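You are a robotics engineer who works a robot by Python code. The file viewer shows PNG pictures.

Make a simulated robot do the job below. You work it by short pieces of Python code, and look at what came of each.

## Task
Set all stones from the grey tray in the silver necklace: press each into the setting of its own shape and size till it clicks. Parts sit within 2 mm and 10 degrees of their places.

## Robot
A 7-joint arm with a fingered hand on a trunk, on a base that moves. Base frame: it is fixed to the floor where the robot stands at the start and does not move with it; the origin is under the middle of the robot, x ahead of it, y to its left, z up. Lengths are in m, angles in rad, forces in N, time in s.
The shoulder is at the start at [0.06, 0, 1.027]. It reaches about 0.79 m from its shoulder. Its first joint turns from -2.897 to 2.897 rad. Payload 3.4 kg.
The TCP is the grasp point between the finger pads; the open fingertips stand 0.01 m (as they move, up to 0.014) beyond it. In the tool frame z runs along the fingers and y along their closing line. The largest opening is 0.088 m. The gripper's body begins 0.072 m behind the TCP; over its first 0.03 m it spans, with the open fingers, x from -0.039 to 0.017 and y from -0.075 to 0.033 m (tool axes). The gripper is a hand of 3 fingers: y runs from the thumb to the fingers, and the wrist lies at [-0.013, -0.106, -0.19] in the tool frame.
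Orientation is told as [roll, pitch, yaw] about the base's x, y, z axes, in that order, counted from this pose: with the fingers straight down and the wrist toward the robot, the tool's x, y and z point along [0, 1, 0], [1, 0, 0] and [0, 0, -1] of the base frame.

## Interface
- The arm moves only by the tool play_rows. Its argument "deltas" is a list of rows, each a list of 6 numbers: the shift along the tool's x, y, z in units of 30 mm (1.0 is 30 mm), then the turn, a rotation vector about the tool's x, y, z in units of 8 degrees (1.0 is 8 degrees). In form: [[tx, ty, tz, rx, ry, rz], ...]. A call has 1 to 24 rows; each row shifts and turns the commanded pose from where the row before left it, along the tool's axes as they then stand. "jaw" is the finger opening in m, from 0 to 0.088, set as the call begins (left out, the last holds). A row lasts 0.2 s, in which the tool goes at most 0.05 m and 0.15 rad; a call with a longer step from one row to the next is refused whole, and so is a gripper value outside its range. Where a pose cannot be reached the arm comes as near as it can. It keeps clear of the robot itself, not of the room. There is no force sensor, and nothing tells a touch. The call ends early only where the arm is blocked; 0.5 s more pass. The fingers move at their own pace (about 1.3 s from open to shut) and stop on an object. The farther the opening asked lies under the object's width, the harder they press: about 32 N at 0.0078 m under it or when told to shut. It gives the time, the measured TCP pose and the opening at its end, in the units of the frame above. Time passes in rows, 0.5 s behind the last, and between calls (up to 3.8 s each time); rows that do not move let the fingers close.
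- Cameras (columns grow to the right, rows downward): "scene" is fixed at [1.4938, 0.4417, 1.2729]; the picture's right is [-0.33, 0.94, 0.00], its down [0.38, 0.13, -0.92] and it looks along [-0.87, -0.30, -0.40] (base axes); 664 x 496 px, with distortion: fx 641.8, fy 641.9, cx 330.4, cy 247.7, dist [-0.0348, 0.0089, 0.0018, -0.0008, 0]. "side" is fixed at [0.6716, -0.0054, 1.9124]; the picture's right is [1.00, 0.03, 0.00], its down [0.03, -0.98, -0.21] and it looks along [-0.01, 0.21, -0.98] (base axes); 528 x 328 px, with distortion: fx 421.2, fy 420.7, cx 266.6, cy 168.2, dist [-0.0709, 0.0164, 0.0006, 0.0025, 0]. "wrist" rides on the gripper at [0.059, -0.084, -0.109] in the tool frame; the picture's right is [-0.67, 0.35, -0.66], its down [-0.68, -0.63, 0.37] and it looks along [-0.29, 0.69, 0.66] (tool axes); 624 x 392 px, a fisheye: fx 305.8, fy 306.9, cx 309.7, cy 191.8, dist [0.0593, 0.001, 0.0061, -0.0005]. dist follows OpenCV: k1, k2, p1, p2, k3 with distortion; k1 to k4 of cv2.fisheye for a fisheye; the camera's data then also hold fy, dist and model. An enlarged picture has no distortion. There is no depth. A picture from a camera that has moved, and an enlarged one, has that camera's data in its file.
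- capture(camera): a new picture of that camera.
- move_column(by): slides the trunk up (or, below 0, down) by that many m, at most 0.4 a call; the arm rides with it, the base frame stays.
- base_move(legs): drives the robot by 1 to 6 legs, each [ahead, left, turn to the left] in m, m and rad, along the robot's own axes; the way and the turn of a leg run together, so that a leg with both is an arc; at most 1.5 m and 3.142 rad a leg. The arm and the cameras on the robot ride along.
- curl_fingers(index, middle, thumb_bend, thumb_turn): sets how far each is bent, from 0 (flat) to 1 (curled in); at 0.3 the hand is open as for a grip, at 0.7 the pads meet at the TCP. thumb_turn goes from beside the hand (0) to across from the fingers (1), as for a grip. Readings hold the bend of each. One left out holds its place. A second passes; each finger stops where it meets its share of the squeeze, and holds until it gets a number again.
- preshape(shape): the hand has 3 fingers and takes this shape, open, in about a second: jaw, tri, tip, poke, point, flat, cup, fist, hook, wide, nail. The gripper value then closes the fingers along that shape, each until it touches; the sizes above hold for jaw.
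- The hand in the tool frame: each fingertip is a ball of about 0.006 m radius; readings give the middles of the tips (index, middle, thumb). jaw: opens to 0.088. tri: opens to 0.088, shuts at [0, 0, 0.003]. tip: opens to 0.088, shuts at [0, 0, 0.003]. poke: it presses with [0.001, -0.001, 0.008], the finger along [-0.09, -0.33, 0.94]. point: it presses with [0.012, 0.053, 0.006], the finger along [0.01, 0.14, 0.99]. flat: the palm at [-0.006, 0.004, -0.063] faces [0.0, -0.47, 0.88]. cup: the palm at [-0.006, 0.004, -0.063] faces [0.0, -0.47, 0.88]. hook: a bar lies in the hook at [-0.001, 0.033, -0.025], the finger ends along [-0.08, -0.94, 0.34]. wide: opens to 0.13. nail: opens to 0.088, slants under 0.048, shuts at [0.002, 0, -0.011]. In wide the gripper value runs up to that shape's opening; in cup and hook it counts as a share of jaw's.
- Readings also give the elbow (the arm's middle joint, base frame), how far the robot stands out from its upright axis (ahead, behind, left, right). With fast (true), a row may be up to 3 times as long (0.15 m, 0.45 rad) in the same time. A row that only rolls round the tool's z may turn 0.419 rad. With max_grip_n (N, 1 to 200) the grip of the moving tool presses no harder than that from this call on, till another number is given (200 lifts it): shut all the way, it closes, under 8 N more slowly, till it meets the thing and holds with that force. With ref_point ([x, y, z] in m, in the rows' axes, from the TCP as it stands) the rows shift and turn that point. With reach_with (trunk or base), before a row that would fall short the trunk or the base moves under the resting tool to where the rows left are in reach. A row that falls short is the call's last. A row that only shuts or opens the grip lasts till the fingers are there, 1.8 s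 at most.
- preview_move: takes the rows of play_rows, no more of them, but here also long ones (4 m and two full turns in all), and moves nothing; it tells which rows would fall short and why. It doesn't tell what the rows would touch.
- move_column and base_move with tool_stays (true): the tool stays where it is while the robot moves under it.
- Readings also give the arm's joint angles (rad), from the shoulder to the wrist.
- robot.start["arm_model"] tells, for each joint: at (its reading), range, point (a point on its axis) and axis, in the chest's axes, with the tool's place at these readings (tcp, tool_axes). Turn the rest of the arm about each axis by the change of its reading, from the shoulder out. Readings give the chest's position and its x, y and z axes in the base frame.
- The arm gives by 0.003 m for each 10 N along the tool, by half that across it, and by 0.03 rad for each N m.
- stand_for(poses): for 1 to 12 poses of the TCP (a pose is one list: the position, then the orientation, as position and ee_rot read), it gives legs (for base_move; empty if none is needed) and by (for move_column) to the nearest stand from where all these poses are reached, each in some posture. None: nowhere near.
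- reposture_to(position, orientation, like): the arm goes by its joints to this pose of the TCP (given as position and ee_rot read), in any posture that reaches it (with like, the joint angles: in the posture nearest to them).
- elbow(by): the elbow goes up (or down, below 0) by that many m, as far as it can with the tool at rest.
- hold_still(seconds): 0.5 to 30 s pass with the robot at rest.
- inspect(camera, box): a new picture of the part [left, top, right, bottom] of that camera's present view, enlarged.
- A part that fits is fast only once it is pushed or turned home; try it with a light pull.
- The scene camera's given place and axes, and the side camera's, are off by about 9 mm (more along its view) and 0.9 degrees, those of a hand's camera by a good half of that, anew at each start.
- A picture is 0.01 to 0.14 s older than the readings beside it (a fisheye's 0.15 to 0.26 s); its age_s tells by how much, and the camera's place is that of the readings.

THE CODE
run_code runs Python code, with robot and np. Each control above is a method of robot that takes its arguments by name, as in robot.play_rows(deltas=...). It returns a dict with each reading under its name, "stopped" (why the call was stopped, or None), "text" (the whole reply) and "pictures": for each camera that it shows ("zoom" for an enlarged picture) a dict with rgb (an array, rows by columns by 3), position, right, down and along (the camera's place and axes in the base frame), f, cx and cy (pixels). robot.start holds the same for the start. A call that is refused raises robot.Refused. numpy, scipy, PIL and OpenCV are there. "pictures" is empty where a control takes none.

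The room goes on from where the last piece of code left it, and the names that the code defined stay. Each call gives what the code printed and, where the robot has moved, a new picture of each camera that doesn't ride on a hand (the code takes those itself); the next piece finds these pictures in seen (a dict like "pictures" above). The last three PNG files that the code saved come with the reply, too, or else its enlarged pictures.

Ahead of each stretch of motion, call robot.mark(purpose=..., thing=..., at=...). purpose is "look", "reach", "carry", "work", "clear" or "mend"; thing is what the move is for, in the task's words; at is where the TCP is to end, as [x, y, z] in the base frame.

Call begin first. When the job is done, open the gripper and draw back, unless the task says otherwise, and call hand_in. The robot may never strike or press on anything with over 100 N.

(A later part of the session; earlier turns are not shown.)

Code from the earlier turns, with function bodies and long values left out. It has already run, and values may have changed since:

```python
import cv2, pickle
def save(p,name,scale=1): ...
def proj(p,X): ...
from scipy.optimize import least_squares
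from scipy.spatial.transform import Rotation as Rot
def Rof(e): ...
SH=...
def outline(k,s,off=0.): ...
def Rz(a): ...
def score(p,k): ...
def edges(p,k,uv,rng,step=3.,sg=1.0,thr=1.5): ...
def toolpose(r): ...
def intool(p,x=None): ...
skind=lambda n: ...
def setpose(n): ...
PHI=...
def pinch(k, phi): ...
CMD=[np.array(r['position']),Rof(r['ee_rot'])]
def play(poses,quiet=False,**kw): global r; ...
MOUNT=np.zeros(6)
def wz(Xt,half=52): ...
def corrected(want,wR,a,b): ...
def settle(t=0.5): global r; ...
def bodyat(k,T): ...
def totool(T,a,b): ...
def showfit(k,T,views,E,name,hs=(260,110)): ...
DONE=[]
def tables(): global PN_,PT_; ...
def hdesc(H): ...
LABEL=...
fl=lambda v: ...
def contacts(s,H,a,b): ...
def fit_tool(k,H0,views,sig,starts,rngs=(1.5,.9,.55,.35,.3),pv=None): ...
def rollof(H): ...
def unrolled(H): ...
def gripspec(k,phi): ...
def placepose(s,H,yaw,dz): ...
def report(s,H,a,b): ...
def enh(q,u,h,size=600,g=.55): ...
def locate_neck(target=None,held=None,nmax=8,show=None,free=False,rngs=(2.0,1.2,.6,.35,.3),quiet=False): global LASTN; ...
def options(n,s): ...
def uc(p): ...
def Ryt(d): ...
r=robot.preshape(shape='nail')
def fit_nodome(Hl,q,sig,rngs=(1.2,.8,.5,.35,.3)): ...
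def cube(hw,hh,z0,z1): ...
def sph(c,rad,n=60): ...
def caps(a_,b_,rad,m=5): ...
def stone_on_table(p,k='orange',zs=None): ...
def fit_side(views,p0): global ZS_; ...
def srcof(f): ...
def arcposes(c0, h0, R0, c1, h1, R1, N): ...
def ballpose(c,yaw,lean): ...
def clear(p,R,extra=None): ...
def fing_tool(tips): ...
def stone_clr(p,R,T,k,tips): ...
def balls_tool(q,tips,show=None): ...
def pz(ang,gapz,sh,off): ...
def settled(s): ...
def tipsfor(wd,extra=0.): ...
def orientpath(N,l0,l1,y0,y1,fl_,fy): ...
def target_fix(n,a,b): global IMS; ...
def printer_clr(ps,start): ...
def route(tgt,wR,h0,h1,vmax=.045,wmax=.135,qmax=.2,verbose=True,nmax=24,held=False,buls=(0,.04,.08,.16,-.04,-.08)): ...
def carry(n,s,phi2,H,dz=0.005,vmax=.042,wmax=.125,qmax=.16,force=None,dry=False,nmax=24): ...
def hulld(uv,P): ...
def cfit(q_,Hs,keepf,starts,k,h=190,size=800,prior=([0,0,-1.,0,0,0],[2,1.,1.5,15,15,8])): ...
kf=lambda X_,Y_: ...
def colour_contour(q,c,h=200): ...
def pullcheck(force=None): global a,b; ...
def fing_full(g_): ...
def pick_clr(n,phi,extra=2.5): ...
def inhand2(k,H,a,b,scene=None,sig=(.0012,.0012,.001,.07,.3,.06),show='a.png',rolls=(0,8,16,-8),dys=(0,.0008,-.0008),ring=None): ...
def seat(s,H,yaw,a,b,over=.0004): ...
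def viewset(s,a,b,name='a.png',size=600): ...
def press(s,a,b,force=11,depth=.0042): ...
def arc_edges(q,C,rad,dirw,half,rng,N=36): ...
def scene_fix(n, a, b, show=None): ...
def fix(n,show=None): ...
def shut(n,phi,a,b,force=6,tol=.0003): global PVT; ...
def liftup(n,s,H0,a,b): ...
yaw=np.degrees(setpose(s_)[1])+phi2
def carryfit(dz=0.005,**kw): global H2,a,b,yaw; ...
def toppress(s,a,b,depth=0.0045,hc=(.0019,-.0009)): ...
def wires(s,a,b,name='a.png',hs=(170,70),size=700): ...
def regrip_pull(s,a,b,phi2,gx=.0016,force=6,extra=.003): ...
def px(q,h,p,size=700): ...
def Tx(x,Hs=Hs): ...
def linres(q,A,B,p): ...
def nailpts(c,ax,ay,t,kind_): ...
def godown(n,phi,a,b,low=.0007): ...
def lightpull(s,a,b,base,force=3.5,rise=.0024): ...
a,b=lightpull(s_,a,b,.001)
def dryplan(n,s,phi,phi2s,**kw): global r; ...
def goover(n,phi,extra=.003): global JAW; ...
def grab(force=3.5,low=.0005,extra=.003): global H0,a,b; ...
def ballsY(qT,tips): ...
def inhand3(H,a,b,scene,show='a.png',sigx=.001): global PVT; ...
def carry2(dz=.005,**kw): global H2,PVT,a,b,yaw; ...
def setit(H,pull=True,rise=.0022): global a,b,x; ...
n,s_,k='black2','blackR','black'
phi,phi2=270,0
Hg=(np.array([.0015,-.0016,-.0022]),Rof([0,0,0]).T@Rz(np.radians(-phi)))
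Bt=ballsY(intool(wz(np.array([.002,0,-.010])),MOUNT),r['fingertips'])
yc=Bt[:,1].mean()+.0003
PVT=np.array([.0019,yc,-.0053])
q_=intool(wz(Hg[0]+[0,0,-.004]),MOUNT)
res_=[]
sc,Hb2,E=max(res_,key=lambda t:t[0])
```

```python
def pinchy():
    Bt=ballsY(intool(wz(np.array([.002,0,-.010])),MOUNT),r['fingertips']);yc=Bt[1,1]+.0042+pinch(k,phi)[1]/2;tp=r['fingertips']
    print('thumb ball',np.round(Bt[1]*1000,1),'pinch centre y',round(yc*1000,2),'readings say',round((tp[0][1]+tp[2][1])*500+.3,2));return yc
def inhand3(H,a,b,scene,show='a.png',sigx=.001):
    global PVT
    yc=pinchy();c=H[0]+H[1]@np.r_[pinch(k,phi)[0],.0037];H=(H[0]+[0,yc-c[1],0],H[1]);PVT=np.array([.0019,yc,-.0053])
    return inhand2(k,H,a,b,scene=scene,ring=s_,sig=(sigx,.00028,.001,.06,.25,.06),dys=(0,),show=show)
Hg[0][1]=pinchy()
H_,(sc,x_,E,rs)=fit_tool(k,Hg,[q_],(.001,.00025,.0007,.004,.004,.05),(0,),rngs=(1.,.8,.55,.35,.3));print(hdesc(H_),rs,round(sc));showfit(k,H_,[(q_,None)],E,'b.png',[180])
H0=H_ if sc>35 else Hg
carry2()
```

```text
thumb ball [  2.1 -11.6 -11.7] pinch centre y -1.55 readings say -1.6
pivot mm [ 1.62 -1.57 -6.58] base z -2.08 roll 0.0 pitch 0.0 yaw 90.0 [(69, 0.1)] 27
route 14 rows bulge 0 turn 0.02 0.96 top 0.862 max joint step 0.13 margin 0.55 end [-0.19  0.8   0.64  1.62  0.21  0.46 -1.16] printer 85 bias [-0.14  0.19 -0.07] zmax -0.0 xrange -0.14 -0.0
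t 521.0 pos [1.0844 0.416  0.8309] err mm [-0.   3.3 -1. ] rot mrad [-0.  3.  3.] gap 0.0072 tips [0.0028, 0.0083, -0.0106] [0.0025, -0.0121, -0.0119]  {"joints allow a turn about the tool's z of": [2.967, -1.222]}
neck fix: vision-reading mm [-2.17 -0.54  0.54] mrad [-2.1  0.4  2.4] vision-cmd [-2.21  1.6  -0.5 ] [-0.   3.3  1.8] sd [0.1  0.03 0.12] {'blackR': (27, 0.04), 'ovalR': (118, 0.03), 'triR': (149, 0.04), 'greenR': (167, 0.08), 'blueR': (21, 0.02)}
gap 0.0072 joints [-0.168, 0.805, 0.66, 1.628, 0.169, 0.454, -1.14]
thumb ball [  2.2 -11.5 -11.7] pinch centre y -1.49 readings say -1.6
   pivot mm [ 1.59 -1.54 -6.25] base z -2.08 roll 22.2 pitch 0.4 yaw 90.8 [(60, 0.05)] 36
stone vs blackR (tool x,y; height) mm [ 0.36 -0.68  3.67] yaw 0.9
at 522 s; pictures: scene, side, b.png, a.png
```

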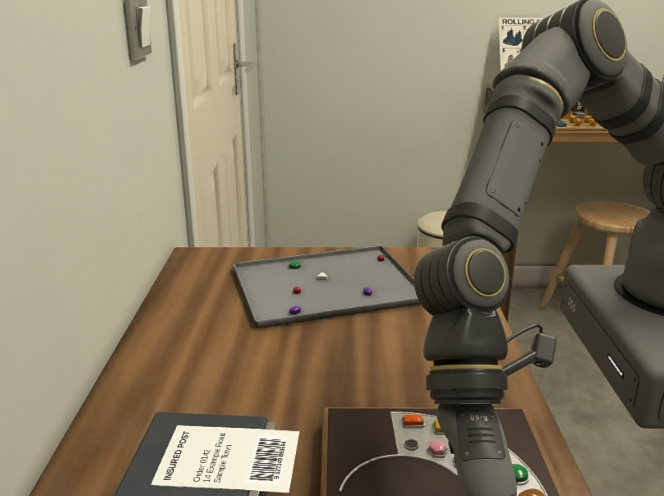

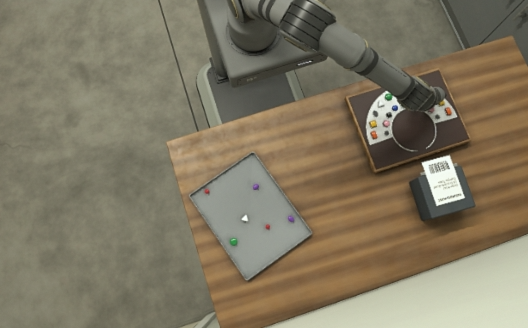

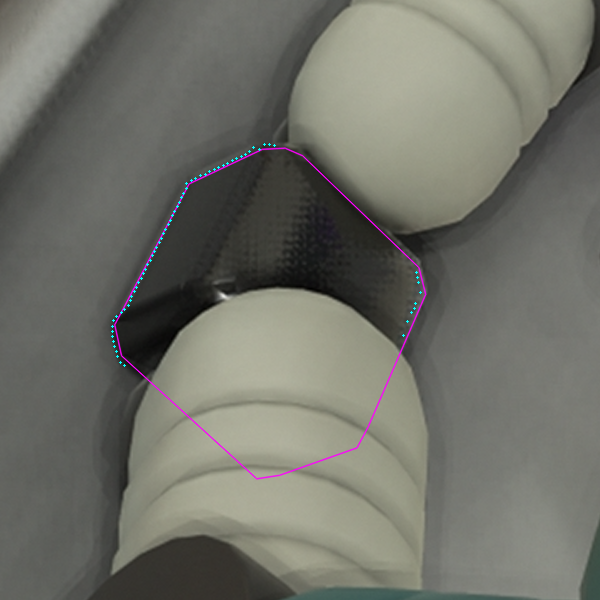

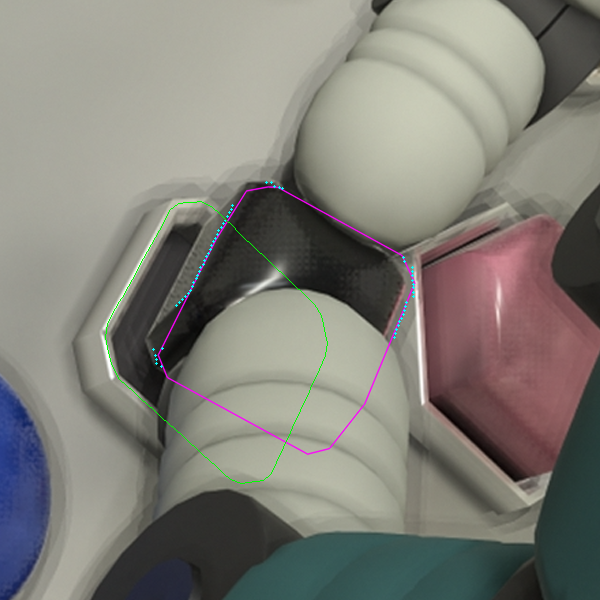

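```python
q_=intool(wz(H0[0]+[0,0,-.004]),MOUNT);u_=proj(q_,H0[0]+[0,0,-.004])[0];im=enh(q_,u_,150,1000,.55)
im2=im.copy();Vv=bodyat(k,(H0[0]+[0,0,.0004],H0[1]))
for j in range(4): cv2.polylines(im2,[((proj(q_,Vv[j*8:(j+1)*8])-u_+150)*1000/300).astype(np.int32)],True,(0,255,0) if j else (0,0,255),1)
save(np.hstack([im,im2]),'a.png')
```

```text
at 522 s; pictures: a.png
```

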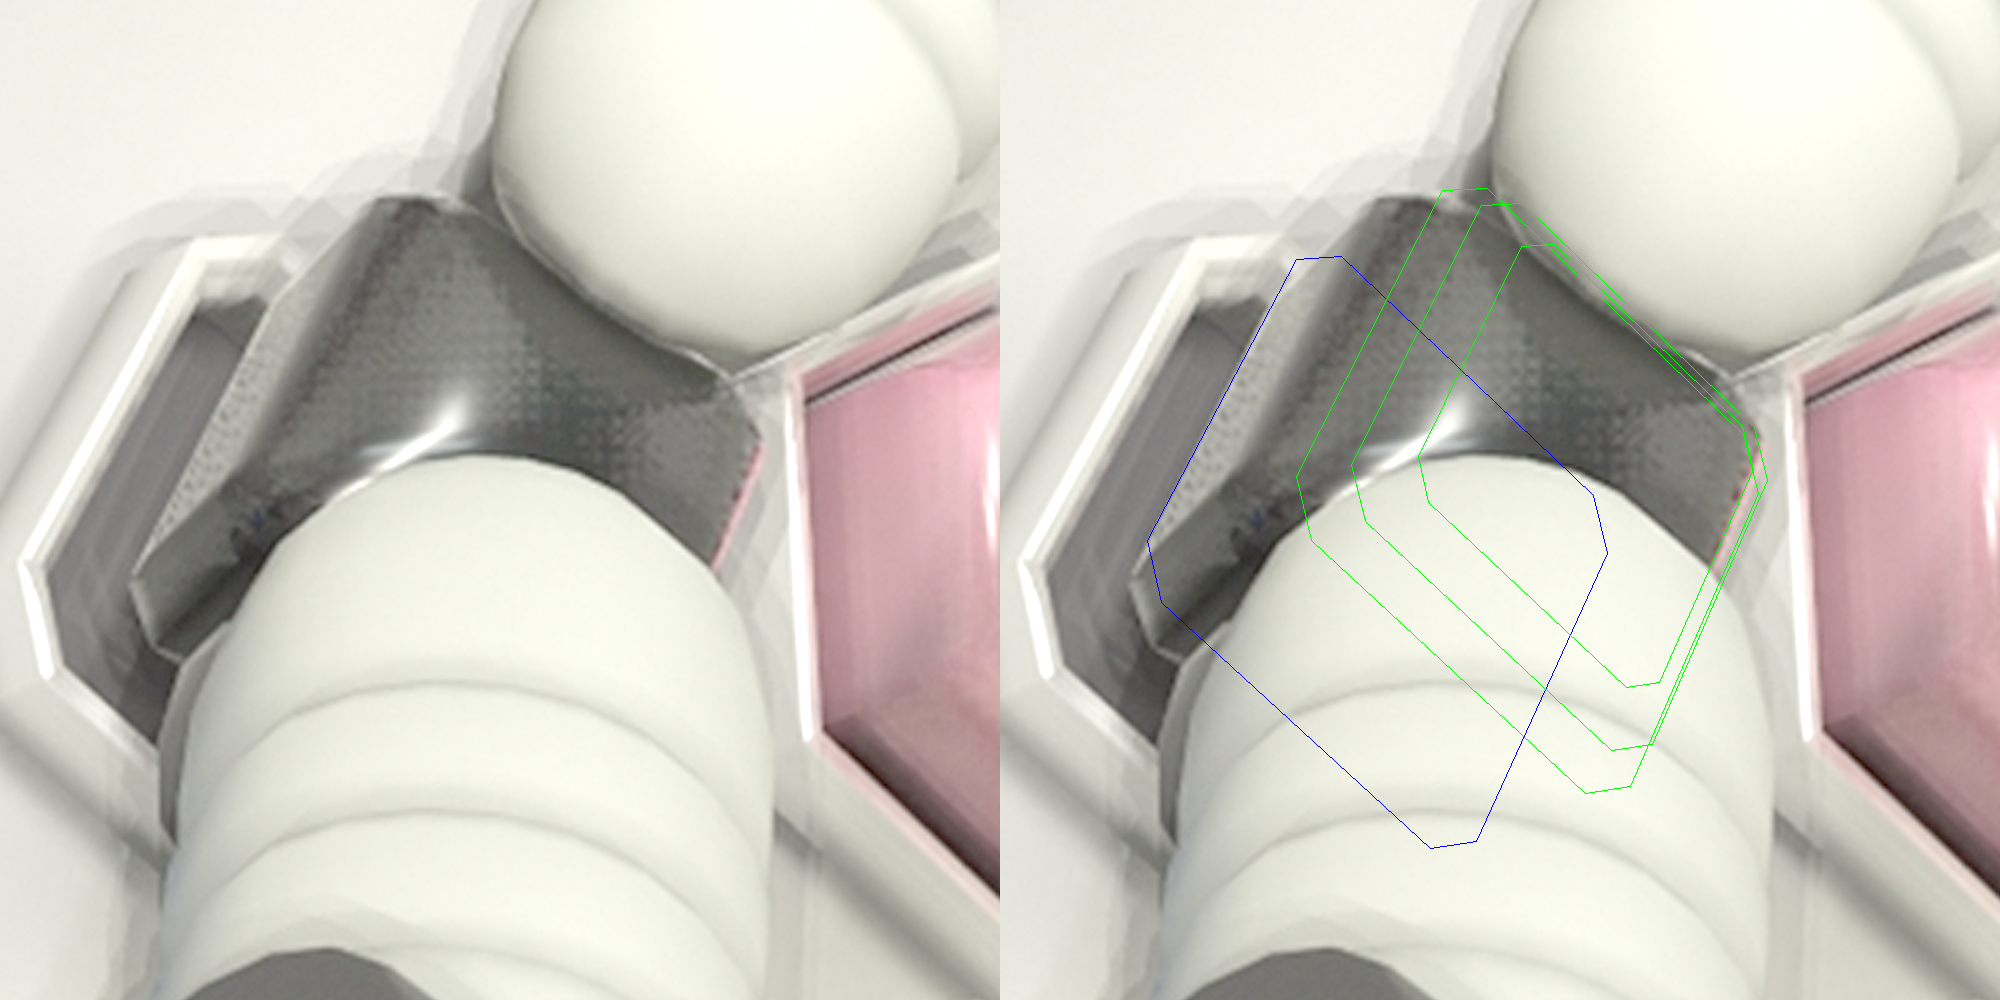

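```python
def manfit(q_,u_,H,pts,h=150,size=1000,sig=(1.5,.28,1.5,3,25,4),starts=(0,15,25),show='a.png'):
    P=u_+(np.array(pts,float)-size/2)*2*h/size;ppm=q_['f']/((H[0]-q_['position'])@q_['along'])/1000
    def Tx(x):
        R=Rot.from_rotvec(np.radians([x[3],0,0])).as_matrix()@Ryt(-x[4])@Rz(np.radians(x[5]));return PVT+x[:3]/1000+R@(H[0]-PVT),R@H[1]
    out=[least_squares(lambda x:np.r_[hulld(proj(q_,bodyat(k,Tx(x))),P)/ppm/.1,x/sig],[0,0,0,0,s,0.]) for s in starts]
    so=min(out,key=lambda s:s.cost);Hn=Tx(so.x);print(hdesc(Hn),so.x.round(2),'res mm',(so.fun[:len(P)]*.1).round(2),'sd',np.sqrt(np.diag(np.linalg.inv(so.jac.T@so.jac))).round(2))
    im=enh(q_,u_,h,size,.55);Vv=bodyat(k,Hn);N_=len(Vv)//4
    for j in range(4): cv2.polylines(im,[((proj(q_,Vv[j*N_:(j+1)*N_])-u_+h)*size/2/h).astype(np.int32)],True,(0,255,0) if j else (0,0,255),1)
    for p in pts: cv2.circle(im,tuple(int(v) for v in p),3,(255,0,255),-1)
    save(im,show);return Hn
pts=[(130,582),(138,615),(147,647),(172,660),(160,522),(200,443),(240,365),(272,303),(320,253),(372,200),(400,195),(425,196),(560,280),(690,350),(735,385),(762,440),(748,497),(720,565)]
H2=manfit(q_,u_,(H0[0]+[0,.00005,.0003],H0[1]),pts);report(s_,H2,a,b)
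```

```text
pivot mm [ 2.04 -1.83 -6.14] base z -1.77 roll 13.8 pitch -2.1 yaw 91.3 [ 0.27 -0.3   0.33 -2.17 13.83 -1.79] res mm [ 0.04  0.    0.04 -0.02  0.05  0.05  0.03  0.02  0.02  0.07  0.04 -0.08 -0.21  0.12  0.02  0.08  0.09  0.11] sd [0.14 0.23 0.28 2.29 1.17 1.14]
stone vs blackR (tool x,y; height) mm [ 0.94 -0.91  3.76] yaw 1.4
at 522 s; pictures: a.png
```

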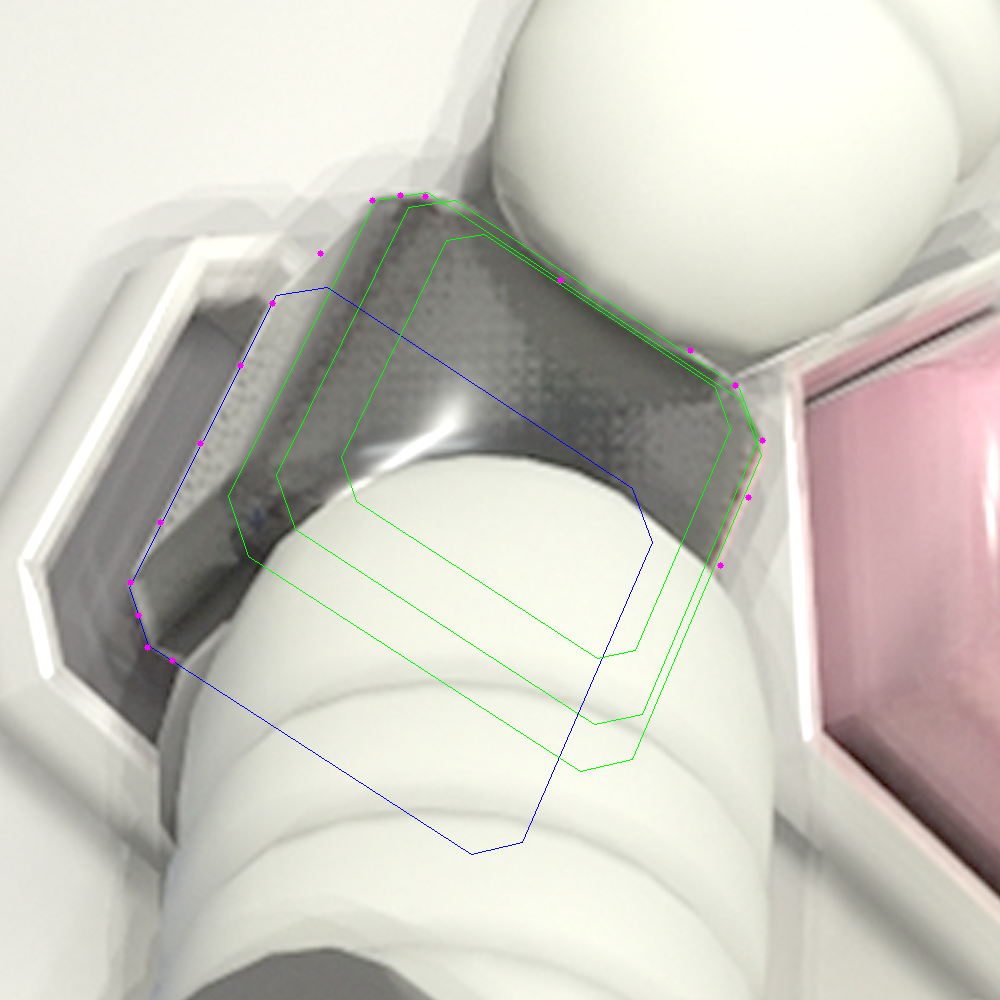

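```python
def hinge(s,H,yaw):
    k=skind(s);want,wR=placepose(s,H,yaw,-0.0011);Hu=unrolled(H);o=outline(k,SH[k]);B=np.c_[o,np.zeros(len(o))]@Hu[1].T+Hu[0];ro=rollof(H)
    e=B[np.argmax(B[:,0]*np.sign(ro or 1))];out=[]
    for f in(1,.5,0):
        R=Rot.from_rotvec([0,-ro*f,0]).as_matrix();e2=PVT+R@(e-PVT);d=e-e2;d[0]*=.9;out.append(want+wR@d)
    return out+[want-[0,0,.001]],wR
def seat(s,H,yaw,a,b,over=0):
    path,wR=hinge(s,H,yaw);tp_,tR_=corrected(path[0],wR,a,b);off=tp_-path[0];dz=CMD[0][2]-tp_[2]
    robot.mark(purpose='work',thing='press the '+LABEL[skind(s)]+' into its setting',at=fl(path[-1]))
    ps=[tp_+[0,0,dz-.0002]]+[tp_+[0,0,z] for z in np.linspace(dz-.0008,0,max(2,int(dz/.0016)+1))]
    ps+=[p+off for p in (path[1:] if path[0][2]-path[2][2]>.0009 else path[-1:])];ps[-1]=ps[-1]-[0,0,over]
    play([(p,tR_) for p in ps]);settle()
    a,b=locate_neck(held=(skind(s),totool(settled(s),*toolpose(r))));print('TCP over rim',round((a-setpose(s)[0])[2]*1000,2),'err in tool',np.round(b.T@(a-path[-1])*1000,2),r['finger_gap'],r['fingertips'][::2])
    return a,b
base=(a-CMD[0])[2]
a,b=seat(s_,H2,yaw,a,b);wires(s_,a,b,hs=(150,70),size=900)
```

```text
t 523.2 pos [1.0845 0.4129 0.8269] err mm [-1.1  0.9  0.8] rot mrad [-1.  7. -2.] gap 0.0074 tips [0.0036, 0.0079, -0.0112] [0.0023, -0.0123, -0.0115]  {"joints allow a turn about the tool's z of": [2.967, -1.222]}
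neck fix: vision-reading mm [-0.86  0.47 -0.1 ] mrad [-0.  -1.8  0.9] vision-cmd [-1.85  1.43  0.51] [-1.2  5.3 -0.7] sd [0.11 0.03 0.12] {'blackR': (6, 0.06), 'ovalR': (117, 0.03), 'triR': (149, 0.06), 'greenR': (169, 0.05), 'hexR': (2, 0.01), 'blueR': (25, 0.03)}
TCP over rim -2.73 err in tool [-0.28  0.29 -1.01] 0.0077 [[0.0036, 0.0079, -0.0112], [0.0023, -0.0121, -0.0121]]
at 524 s; pictures: scene, side, a.png
```

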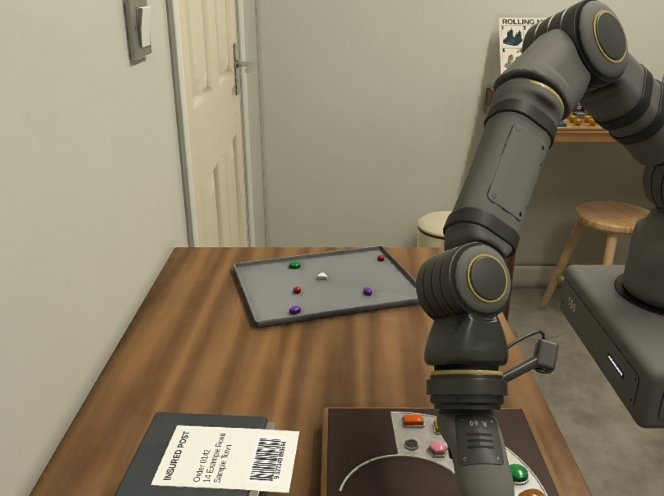

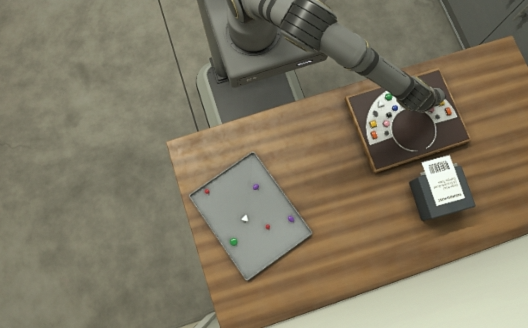

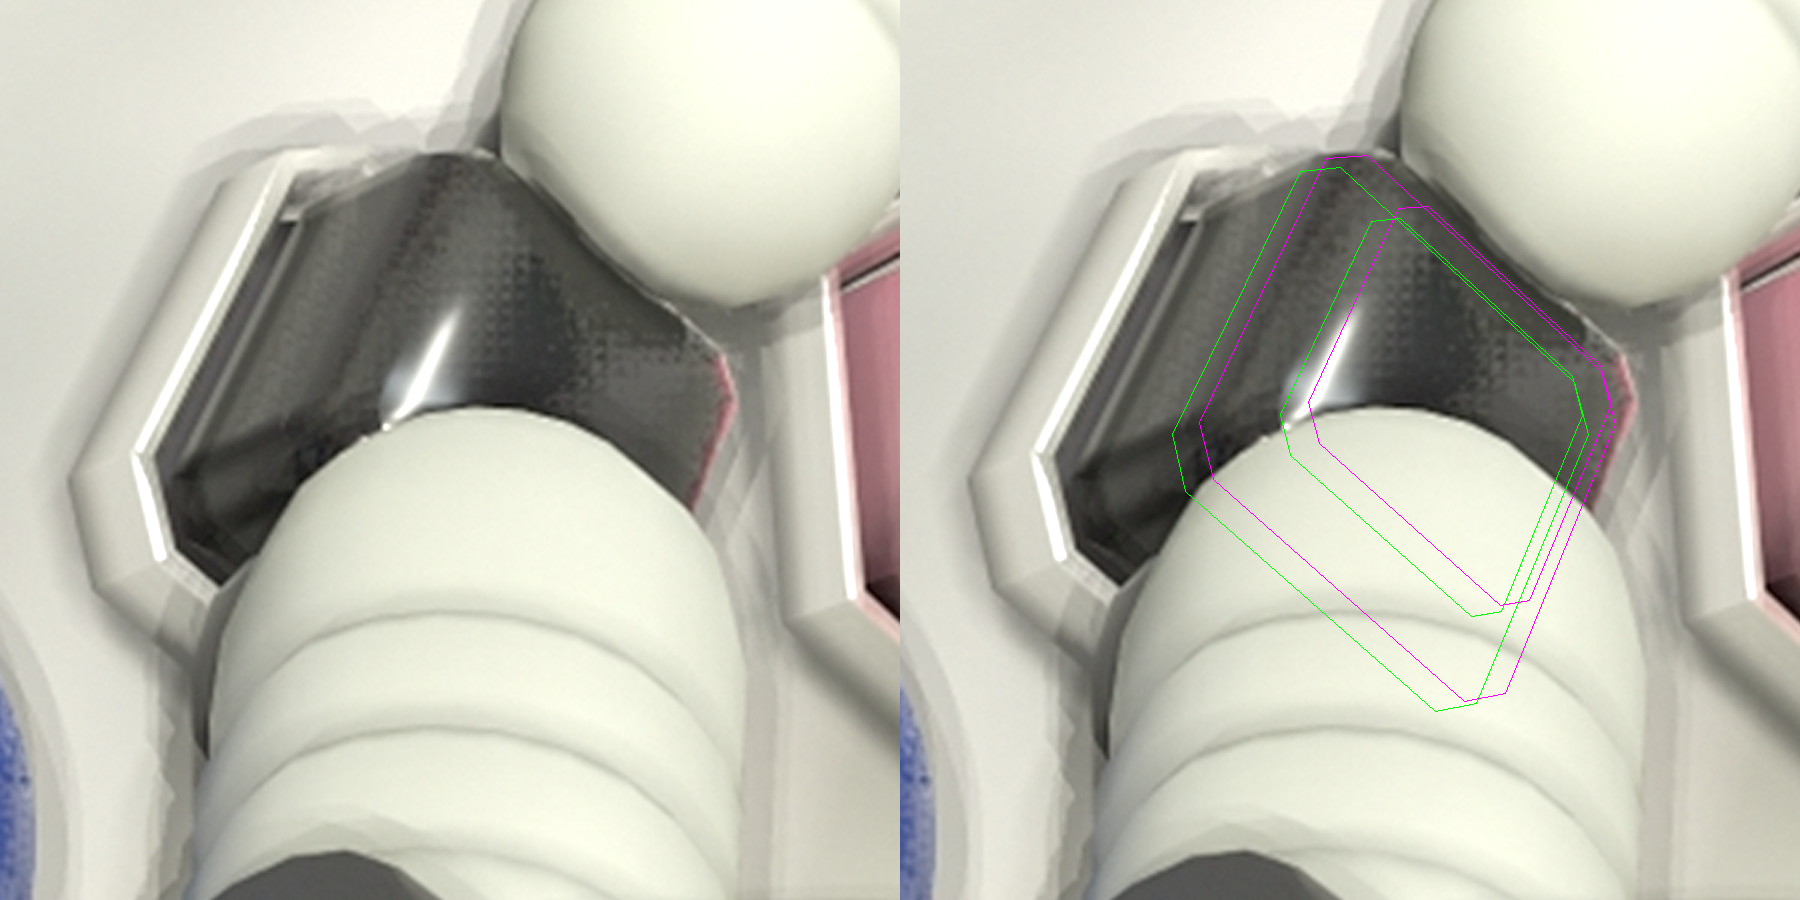

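```python
X,a0=setpose(s_);Hs=totool((X-[0,0,.001],Rz(a0)),a,b);qw_=wz((X+[0,0,.002]-a)@b);q_=intool(qw_,MOUNT);u_=proj(q_,(X+[0,0,.002]-a)@b)[0]
yc=pinchy();print(hdesc(Hs));PVT=np.array([.0019,yc,-.0053])
pts=[(298,222),(255,310),(215,392),(174,478),(184,535),(360,186),(425,153),(470,151),(665,298),(718,348),(737,400),(727,435),(692,508)]
H3=manfit(q_,u_,Hs,pts,150,900,sig=(1,.28,1,3,15,3),starts=(0,6));contacts(s_,H3,a,b)
```

```text
thumb ball [  2.2 -11.9 -11.7] pinch centre y -1.91 readings say -1.8
pivot mm [ 2.11 -2.09 -6.23] base z -1.73 roll -0.0 pitch -0.1 yaw 1.4
pivot mm [ 2.31 -2.24 -6.83] base z -2.34 roll 2.3 pitch -1.8 yaw 2.4 [ 0.16 -0.12 -0.62 -1.71  2.38 -0.95] res mm [ 0.06  0.04  0.03 -0.01  0.03  0.02  0.01 -0.07  0.08 -0.03  0.02  0.13  0.  ] sd [0.14 0.24 0.28 1.81 1.52 1.1 ]
[ 4.98  5.58 -0.41] outside by 0.01
[ 6.    4.47 -0.49] outside by 0.09
[ 5.61 -4.97 -0.78] outside by 0.03
[ 4.5  -6.   -0.77] outside by 0.09
[-4.95 -5.62 -0.37] outside by 0.01
[-5.97 -4.51 -0.29] outside by 0.06
[-5.58  4.94 -0.  ] outside by -0.02
[-4.47  5.96 -0.01] outside by 0.05
at 524 s; pictures: a.png
```

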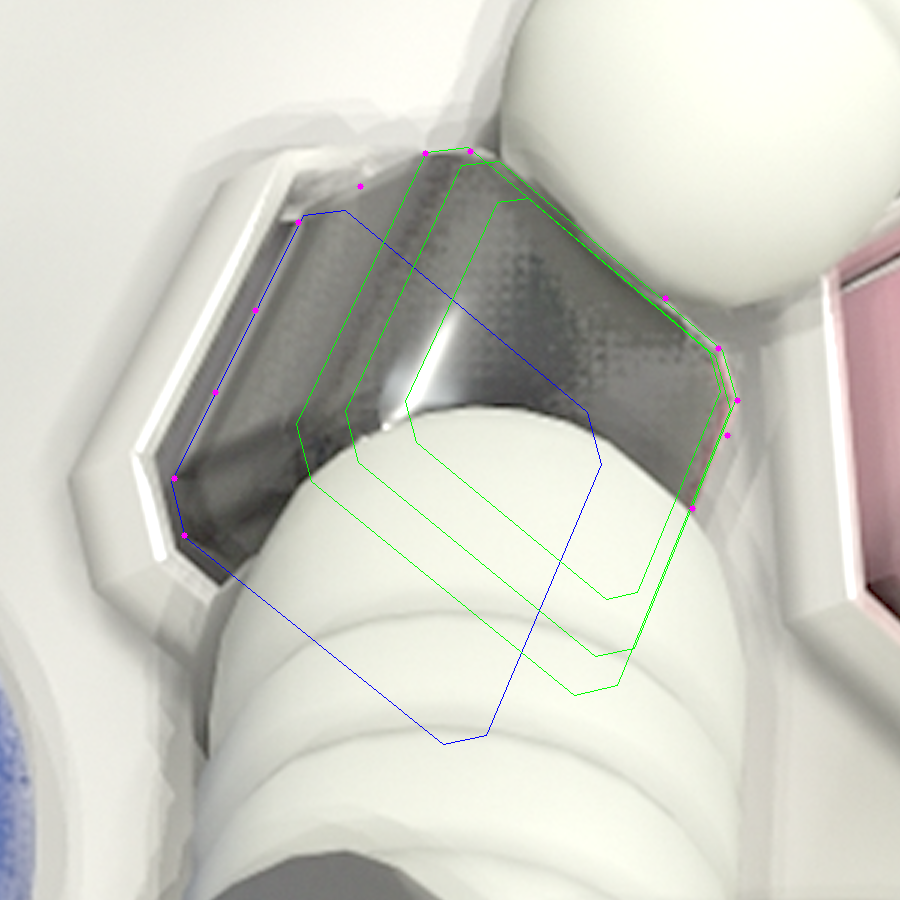

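```python
p0=CMD[0].copy();d=b@np.array([.0002,-.00015,0]);robot.mark(purpose='work',thing='press the '+LABEL[k]+' till it clicks',at=fl(a-[0,0,.0015]))
play([(p0+d-[0,0,z],CMD[1]) for z in(.0008,.002,.0036,.0046)],max_grip_n=8);settle()
a,b=locate_neck(held=(k,totool(settled(s_),*toolpose(r))));print('TCP over rim',round((a-X)[2]*1000,2),r['finger_gap'],r['fingertips'][::2]);wires(s_,a,b,hs=(150,70),size=800)
```

```text
t 524.7 pos [1.0849 0.4133 0.8242] err mm [-0.5  1.1  2.7] rot mrad [-2.  5. -2.] gap 0.0081 tips [0.0036, 0.0079, -0.0112] [0.0026, -0.0123, -0.0117]  {"joints allow a turn about the tool's z of": [2.967, -1.222]}
neck fix: vision-reading mm [-1.28 -0.29  0.66] mrad [-0.2 -0.9  1.6] vision-cmd [-1.67  0.83  3.27] [-1.7  3.9 -0.1] sd [0.11 0.03 0.12] {'blackR': (21, 0.12), 'ovalR': (118, 0.04), 'triR': (150, 0.06), 'greenR': (167, 0.06), 'hexR': (4, 0.03), 'blueR': (21, 0.03)}
TCP over rim -4.58 0.0082 [[0.0036, 0.0079, -0.0112], [0.0026, -0.0123, -0.0117]]
at 525 s; pictures: scene, side, a.png
```

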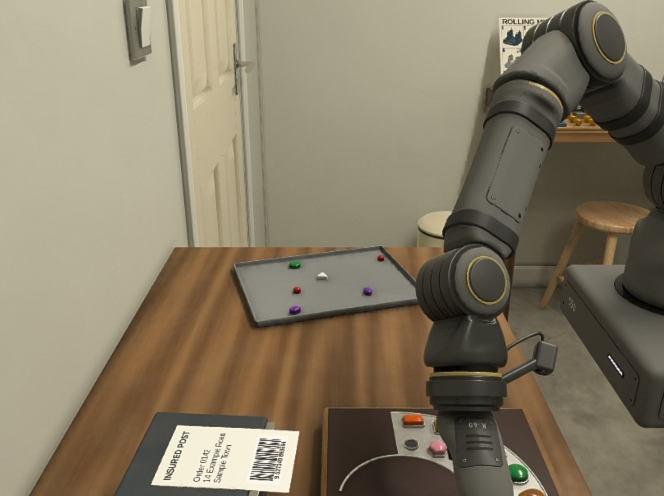

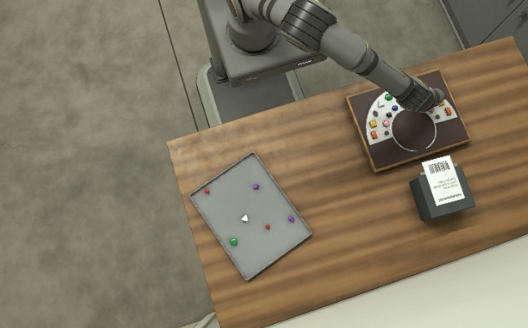

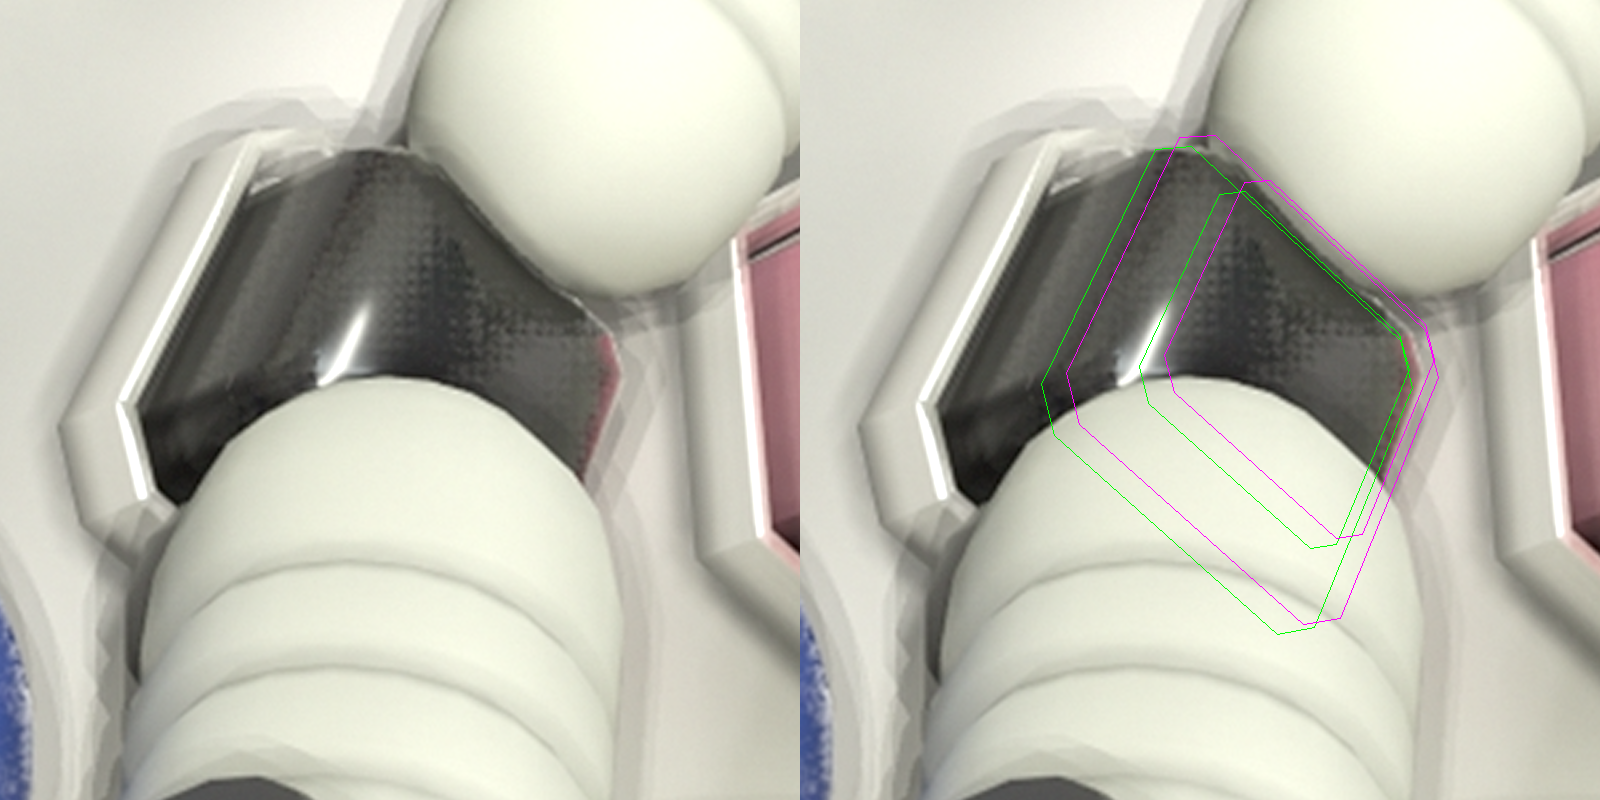

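```python
a,b=lightpull(s_,a,b,base,rise=.0022);wires(s_,a,b,hs=(150,70),size=800)
```

```text
t 526.0 pos [1.0856 0.4132 0.825 ] err mm [ 0.2  1.  -2.5] rot mrad [ 2.  7. -1.] gap 0.0065 tips [0.0031, 0.0078, -0.0105] [0.0034, -0.0122, -0.0106]  {"joints allow a turn about the tool's z of": [2.967, -1.222]}
neck fix: vision-reading mm [-1.89  0.02  0.4 ] mrad [-0.5 -1.5  2.5] vision-cmd [-1.67  0.93 -1.56] [ 0.8  4.3 -0.1] sd [0.11 0.03 0.13] {'blackR': (11, 0.14), 'ovalR': (117, 0.04), 'triR': (154, 0.06), 'greenR': (166, 0.05), 'blueR': (15, 0.05)}
hand rose 1.14 TCP over rim -3.44 gap 0.0064 [[0.0031, 0.0078, -0.0105], [0.0034, -0.0122, -0.0106]]
at 526 s; pictures: scene, side, a.png
```

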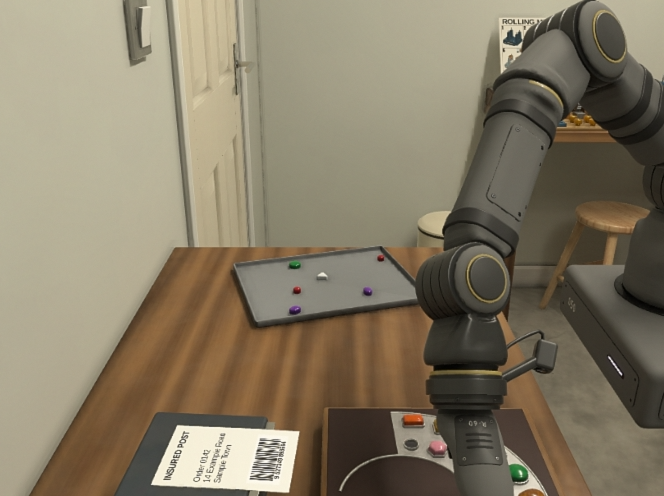

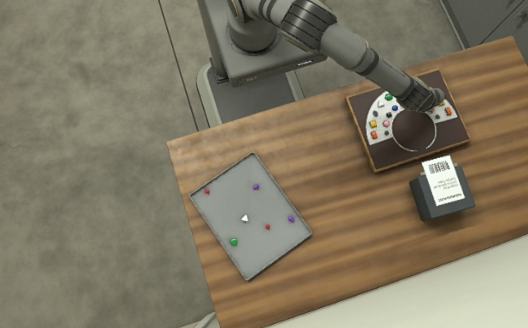

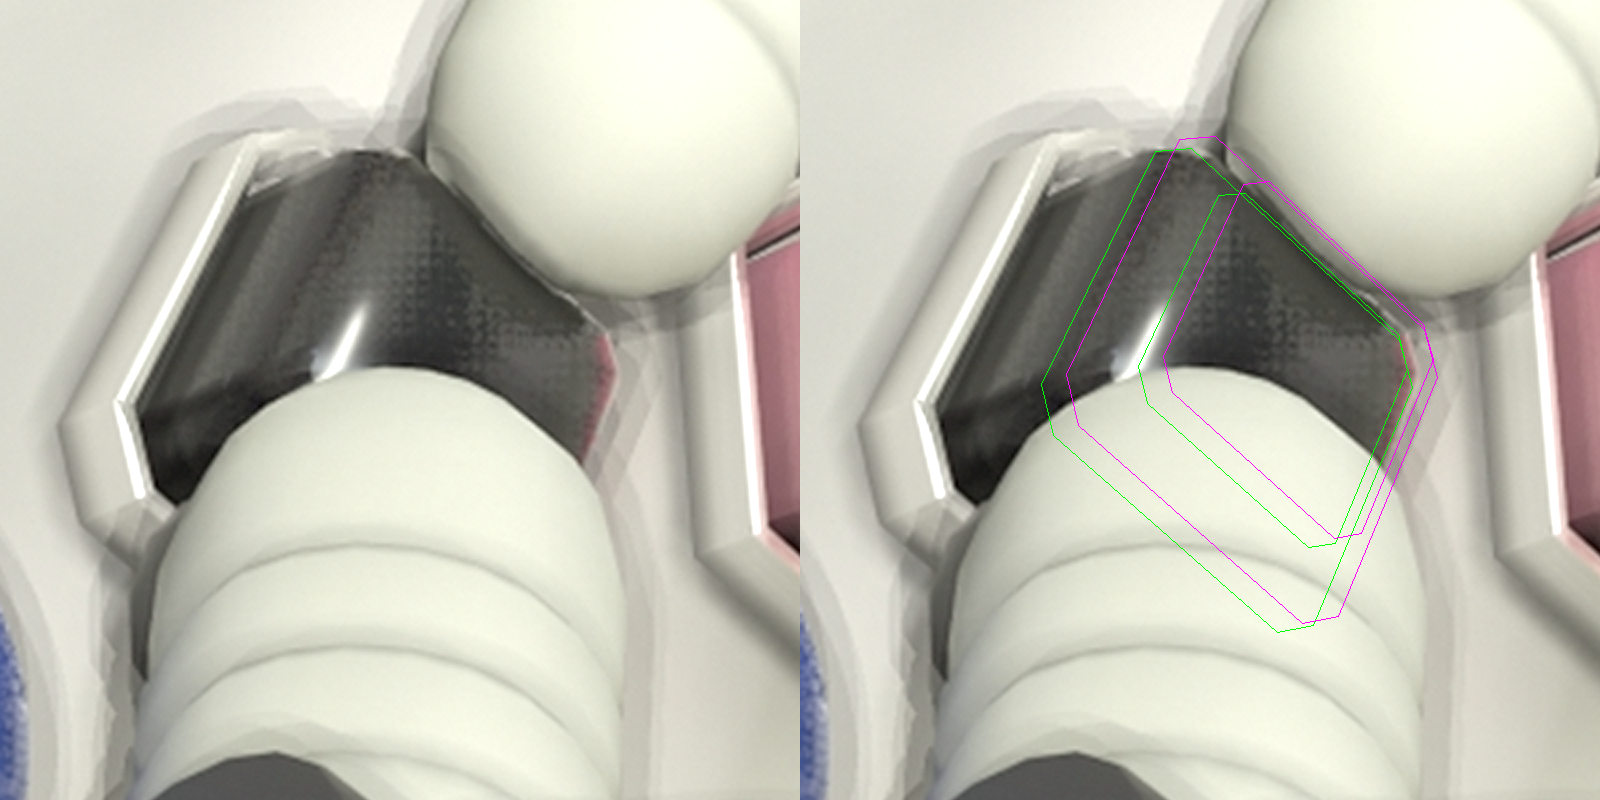

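```python
DONE.append(s_);tables()
n,s_,k='green2','greenR','green';GOV=(.0011,-.0019,.0017)
for ph in(285,300,315): print(ph,pick_clr(n,ph,3));dryplan(n,s_,ph,(285,300))
options(n,s_)
```

```text
285 {'rim': 9.7, 'floor': 2.0}
approach route 18 rows bulge 0 turn 0.02 0.96 top 0.883 max joint step 0.14 margin 0.53 end [ 0.63  0.84  0.19  1.44  0.44  0.31 -0.84] printer 88 bias [-0.13  0.27 -0.1 ] zmax -0.0 xrange -0.13 -0.0
  carry 285 route 20 rows bulge 0.16 turn 0.02 0.7 top 0.87 max joint step 0.19 margin 0.45 end [-1.86  0.73 -0.95  1.99  0.31  0.25  0.63] printer 75 bias [0.09 0.22 0.12] zmax 0.13 xrange -0.0 0.09
  carry 300 route 19 rows bulge 0.08 turn 0.25 0.97 top 0.87 max joint step 0.19 margin 0.35 end [-1.6   0.56 -0.71  2.05  0.3   0.09  0.27] printer 92 bias [0.11 0.27 0.02] zmax 0.04 xrange -0.0 0.12
300 {'rim': 16.6, 'floor': 2.0}
approach route 18 rows bulge 0 turn 0.02 0.96 top 0.883 max joint step 0.14 margin 0.57 end [ 0.76  0.93  0.33  1.32  0.4   0.48 -1.11] printer 90 bias [-0.18  0.26 -0.11] zmax -0.0 xrange -0.18 -0.0
  carry 285 route 21 rows bulge 0.16 turn 0.02 0.7 top 0.87 max joint step 0.19 margin 0.45 end [-1.86  0.73 -0.95  1.99  0.31  0.25  0.63] printer 75 bias [0.07 0.22 0.15] zmax 0.15 xrange -0.0 0.07
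  carry 300 route 20 rows bulge 0.16 turn 0.25 0.97 top 0.87 max joint step 0.19 margin 0.44 end [-1.6   0.55 -0.7   2.05  0.26  0.09  0.31] printer 74 bias [0.07 0.26 0.08] zmax 0.08 xrange -0.0 0.07
315 {'rim': 14.1, 'floor': 2.0}
approach route 18 rows bulge 0 turn 0.25 0.97 top 0.883 max joint step 0.15 margin 0.72 end [ 0.8   1.03  0.4   1.15  0.34  0.7  -1.31] printer 94 bias [-0.25  0.19 -0.06] zmax -0.0 xrange -0.25 -0.0
  carry 285 route 22 rows bulge 0.16 turn 0.02 0.96 top 0.87 max joint step 0.19 margin 0.45 end [-1.86  0.73 -0.95  1.99  0.31  0.25  0.63] printer 74 bias [0.03 0.24 0.16] zmax 0.17 xrange -0.02 0.03
  carry 300 route 22 rows bulge 0.16 turn 0.25 0.97 top 0.87 max joint step 0.18 margin 0.44 end [-1.6   0.55 -0.7   2.05  0.28  0.09  0.28] printer 74 bias [0.01 0.25 0.09] zmax 0.09 xrange -0.02 0.01
green2 195 -95.2 0.534 0.47 {}
green2 210 -80.2 0.508 -0.28 {}
green2 225 -65.2 0.487 -0.26 {}
green2 240 -50.2 0.471 0.51 {}
green2 255 -35.2 0.464 1.66 {}
green2 270 -20.2 0.465 4.11 {}
green2 285 -5.2 0.475 9.32 {}
green2 300 9.8 0.493 16.08 {}
green2 315 24.8 0.516 13.64 {}
green2 330 39.8 0.542 6.19 {}
greenR 0 90.0 0.392 {'drop': -1.2}
greenR 180 -90.0 0.54 {'drop': 0.1}
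greenR 195 -75.0 0.52 {'drop': 1.4}
greenR 210 -60.0 0.497 {}
greenR 225 -45.0 0.471 {}
greenR 240 -30.0 0.443 {'blueR': 3.5}
greenR 255 -15.0 0.415 {'blueR': 1.4}
greenR 270 0.0 0.39 {'blueR': 1.4}
greenR 285 15.0 0.37 {'blueR': 3.2}
greenR 300 30.0 0.357 {}
greenR 315 45.0 0.352 {'drop': 3.2}
greenR 330 60.0 0.357 {'drop': -0.1}
greenR 345 75.0 0.371 {'drop': -1.5}
at 526 s; pictures: none, as the robot has not moved
```

```python
import inspect as _I
tables();options('green2','greenR')
for ph in (285,300): print(ph,pick_clr('green2',ph,3))
print(PHI)
```

```text
green2 195 -95.2 0.534 0.47 {}
green2 210 -80.2 0.508 -0.28 {}
green2 225 -65.2 0.487 -0.26 {}
green2 240 -50.2 0.471 0.51 {}
green2 255 -35.2 0.464 1.66 {}
green2 270 -20.2 0.465 4.11 {}
green2 285 -5.2 0.475 9.32 {}
green2 300 9.8 0.493 16.08 {}
green2 315 24.8 0.516 13.64 {}
green2 330 39.8 0.542 6.19 {}
greenR 0 90.0 0.392 {'drop': -1.2}
greenR 180 -90.0 0.54 {'drop': 0.1}
greenR 195 -75.0 0.52 {'drop': 1.4}
greenR 210 -60.0 0.497 {}
greenR 225 -45.0 0.471 {}
greenR 240 -30.0 0.443 {'blueR': 3.5}
greenR 255 -15.0 0.415 {'blueR': 1.4}
greenR 270 0.0 0.39 {'blueR': 1.4}
greenR 285 15.0 0.37 {'blueR': 3.2}
greenR 300 30.0 0.357 {}
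greenR 315 45.0 0.352 {'drop': 3.2}
greenR 330 60.0 0.357 {'drop': -0.1}
greenR 345 75.0 0.371 {'drop': -1.5}
285 {'rim': 9.7, 'floor': 2.0}
300 {'rim': 16.6, 'floor': 2.0}
{'orange': [0, 90, 180, 270], 'yellow': [0, 45, 90, 135, 180, 225, 270, 315], 'black': [0, 90, 180, 270], 'pink': [0, 60, 120, 180, 240, 300], 'purple': [0, 90, 180, 270], 'teal': [0, 90, 180, 270], 'white': [0, 60, 120, 180, 240, 300], 'brown': [90, 270], 'red': [0, 15, 30, 45, 60, 75, 90, 105, 120, 135, 150, 165, 180, 195, 210, 225, 240, 255, 270, 285, 300, 315, 330, 345], 'green': [0, 15, 30, 45, 60, 75, 90, 105, 120, 135, 150, 165, 180, 195, 210, 225, 240, 255, 270, 285, 300, 315, 330, 345], 'blue': [0, 15, 30, 45, 60, 75, 90, 105, 120, 135, 150, 165, 180, 195, 210, 225, 240, 255, 270, 285, 300, 315, 330, 345]}
at 526 s; pictures: none, as the robot has not moved
```

```python
dryplan('green2','greenR',300,(300,))
print()
dryplan('green2','greenR',285,(300,))
print(gripspec('green',300), pinch('green',300))
```

```text
approach route 18 rows bulge 0 turn 0.02 0.96 top 0.883 max joint step 0.14 margin 0.57 end [ 0.76  0.93  0.33  1.32  0.4   0.48 -1.11] printer 90 bias [-0.18  0.26 -0.11] zmax -0.0 xrange -0.18 -0.0
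  carry 300 route 20 rows bulge 0.16 turn 0.25 0.97 top 0.87 max joint step 0.19 margin 0.44 end [-1.6   0.55 -0.7   2.05  0.26  0.09  0.31] printer 74 bias [0.07 0.26 0.08] zmax 0.08 xrange -0.0 0.07

approach route 18 rows bulge 0 turn 0.02 0.96 top 0.883 max joint step 0.14 margin 0.53 end [ 0.63  0.84  0.19  1.44  0.44  0.31 -0.84] printer 88 bias [-0.13  0.27 -0.1 ] zmax -0.0 xrange -0.13 -0.0
  carry 300 route 19 rows bulge 0.08 turn 0.25 0.97 top 0.87 max joint step 0.19 margin 0.35 end [-1.6   0.56 -0.71  2.05  0.3   0.09  0.27] printer 92 bias [0.11 0.27 0.02] zmax 0.04 xrange -0.0 0.12
(0.0011, -0.0019, 0.0017) (array([ 0., -0.]), np.float64(0.01959813077893747))
at 526 s; pictures: none, as the robot has not moved
```

```python
n,s_,k='green2','greenR','green';phi,phi2=285,300;TILT=0;GOV=(.0011,-.0019,.0017)
print(grab(force=3.5,low=.0004))
```

```text
route 18 rows bulge 0 turn 0.02 0.96 top 0.883 max joint step 0.14 margin 0.53 end [ 0.63  0.84  0.19  1.44  0.44  0.31 -0.84] printer 88 bias [-0.13  0.27 -0.1 ] zmax -0.0 xrange -0.13 -0.0
t 530.6 pos [0.5811 0.03   0.8124] err mm [-0.3  1.8  1.2] rot mrad [-1.  2. -3.] gap 0.0219 tips [0.0024, 0.0178, -0.0103] [0.0019, -0.0177, -0.0113]  {"joints allow a turn about the tool's z of": [1.92, -1.047]}
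tray fix: vision-reading mm [-0.58  0.42 -0.74] mrad [-0.8 -0.3 -2.1] vision-cmd [-0.7   2.33  0.67] [-2.8  3.3 -5.2] {'white1': 0.07, 'red2': 0.05, 'green2': 0.04}
target green2 shift mm/deg [0.07 0.03 0.  ] [(182, 0.04)] 154
scene fix: hand higher by -0.33 mm rest [-0.01 -0.13  0.1 ] stone shift [-0.03 -0.02] balls [[1.6, 17.5, -10.1], [2.3, -17.7, -11.5]] [0.1, 0.17]
t 532.1 pos [0.5829 0.028  0.8027] err mm [0.  1.1 0.5] rot mrad [ 0. -0.  1.] gap 0.0219 tips [0.0024, 0.0178, -0.0103] [0.0019, -0.0177, -0.0113]  {"joints allow a turn about the tool's z of": [1.92, -1.047]}
tray fix: vision-reading mm [-0.34  0.76 -0.05] mrad [-1.  -0.7 -2.2] vision-cmd [-0.32  1.76  0.59] [-2.8 -1.2 -1.5] {'white1': 0.08, 'red2': 0.04, 'green2': 0.04}
target green2 shift mm/deg [ 0.02  0.01 -0.  ] [(191, 0.04)] 144
scene fix: hand higher by -0.18 mm rest [ 0.01 -0.23  0.11] stone shift [-0.01 -0.02] balls [[1.6, 17.4, -10.1], [2.3, -17.7, -11.5]] [0.1, 0.17]
to go in tool [-0.34 -0.52 -0.32] yaw 0.2
tray fix: vision-reading mm [-0.25  0.67 -0.2 ] mrad [-0.8 -1.7 -1.1] vision-cmd [-0.24  1.68  0.44] [-2.6 -2.3 -0.4] {'white1': 0.06, 'red2': 0.06}
t 534.0 pos [0.5829 0.028  0.8032] err mm [0.3 1.2 1. ] rot mrad [-2. -1.  1.] gap 0.0148 tips [0.0025, 0.013, -0.0096] [0.0013, -0.0144, -0.012]  {"joints allow a turn about the tool's z of": [1.92, -1.047]}
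0.0148 [[0.0025, 0.013, -0.0096], [0.0013, -0.0144, -0.012]]
tray fix: vision-reading mm [-0.38  0.62 -0.03] mrad [-0.8 -1.7 -1.1] vision-cmd [-0.03  1.81  1.01] [-2.5 -2.2 -0.4] {'white1': 0.06, 'red2': 0.06}
target green2 shift mm/deg [-0.12  0.33 -0.  ] [(154, 0.04)] 121
TCP height -1.65 pivot mm [ 0.86 -1.18 -6.16] base z -1.66 roll 0.3 pitch 0.1 yaw 74.8 fingers say y -0.05
True
at 535 s; pictures: scene, side, a.png
```

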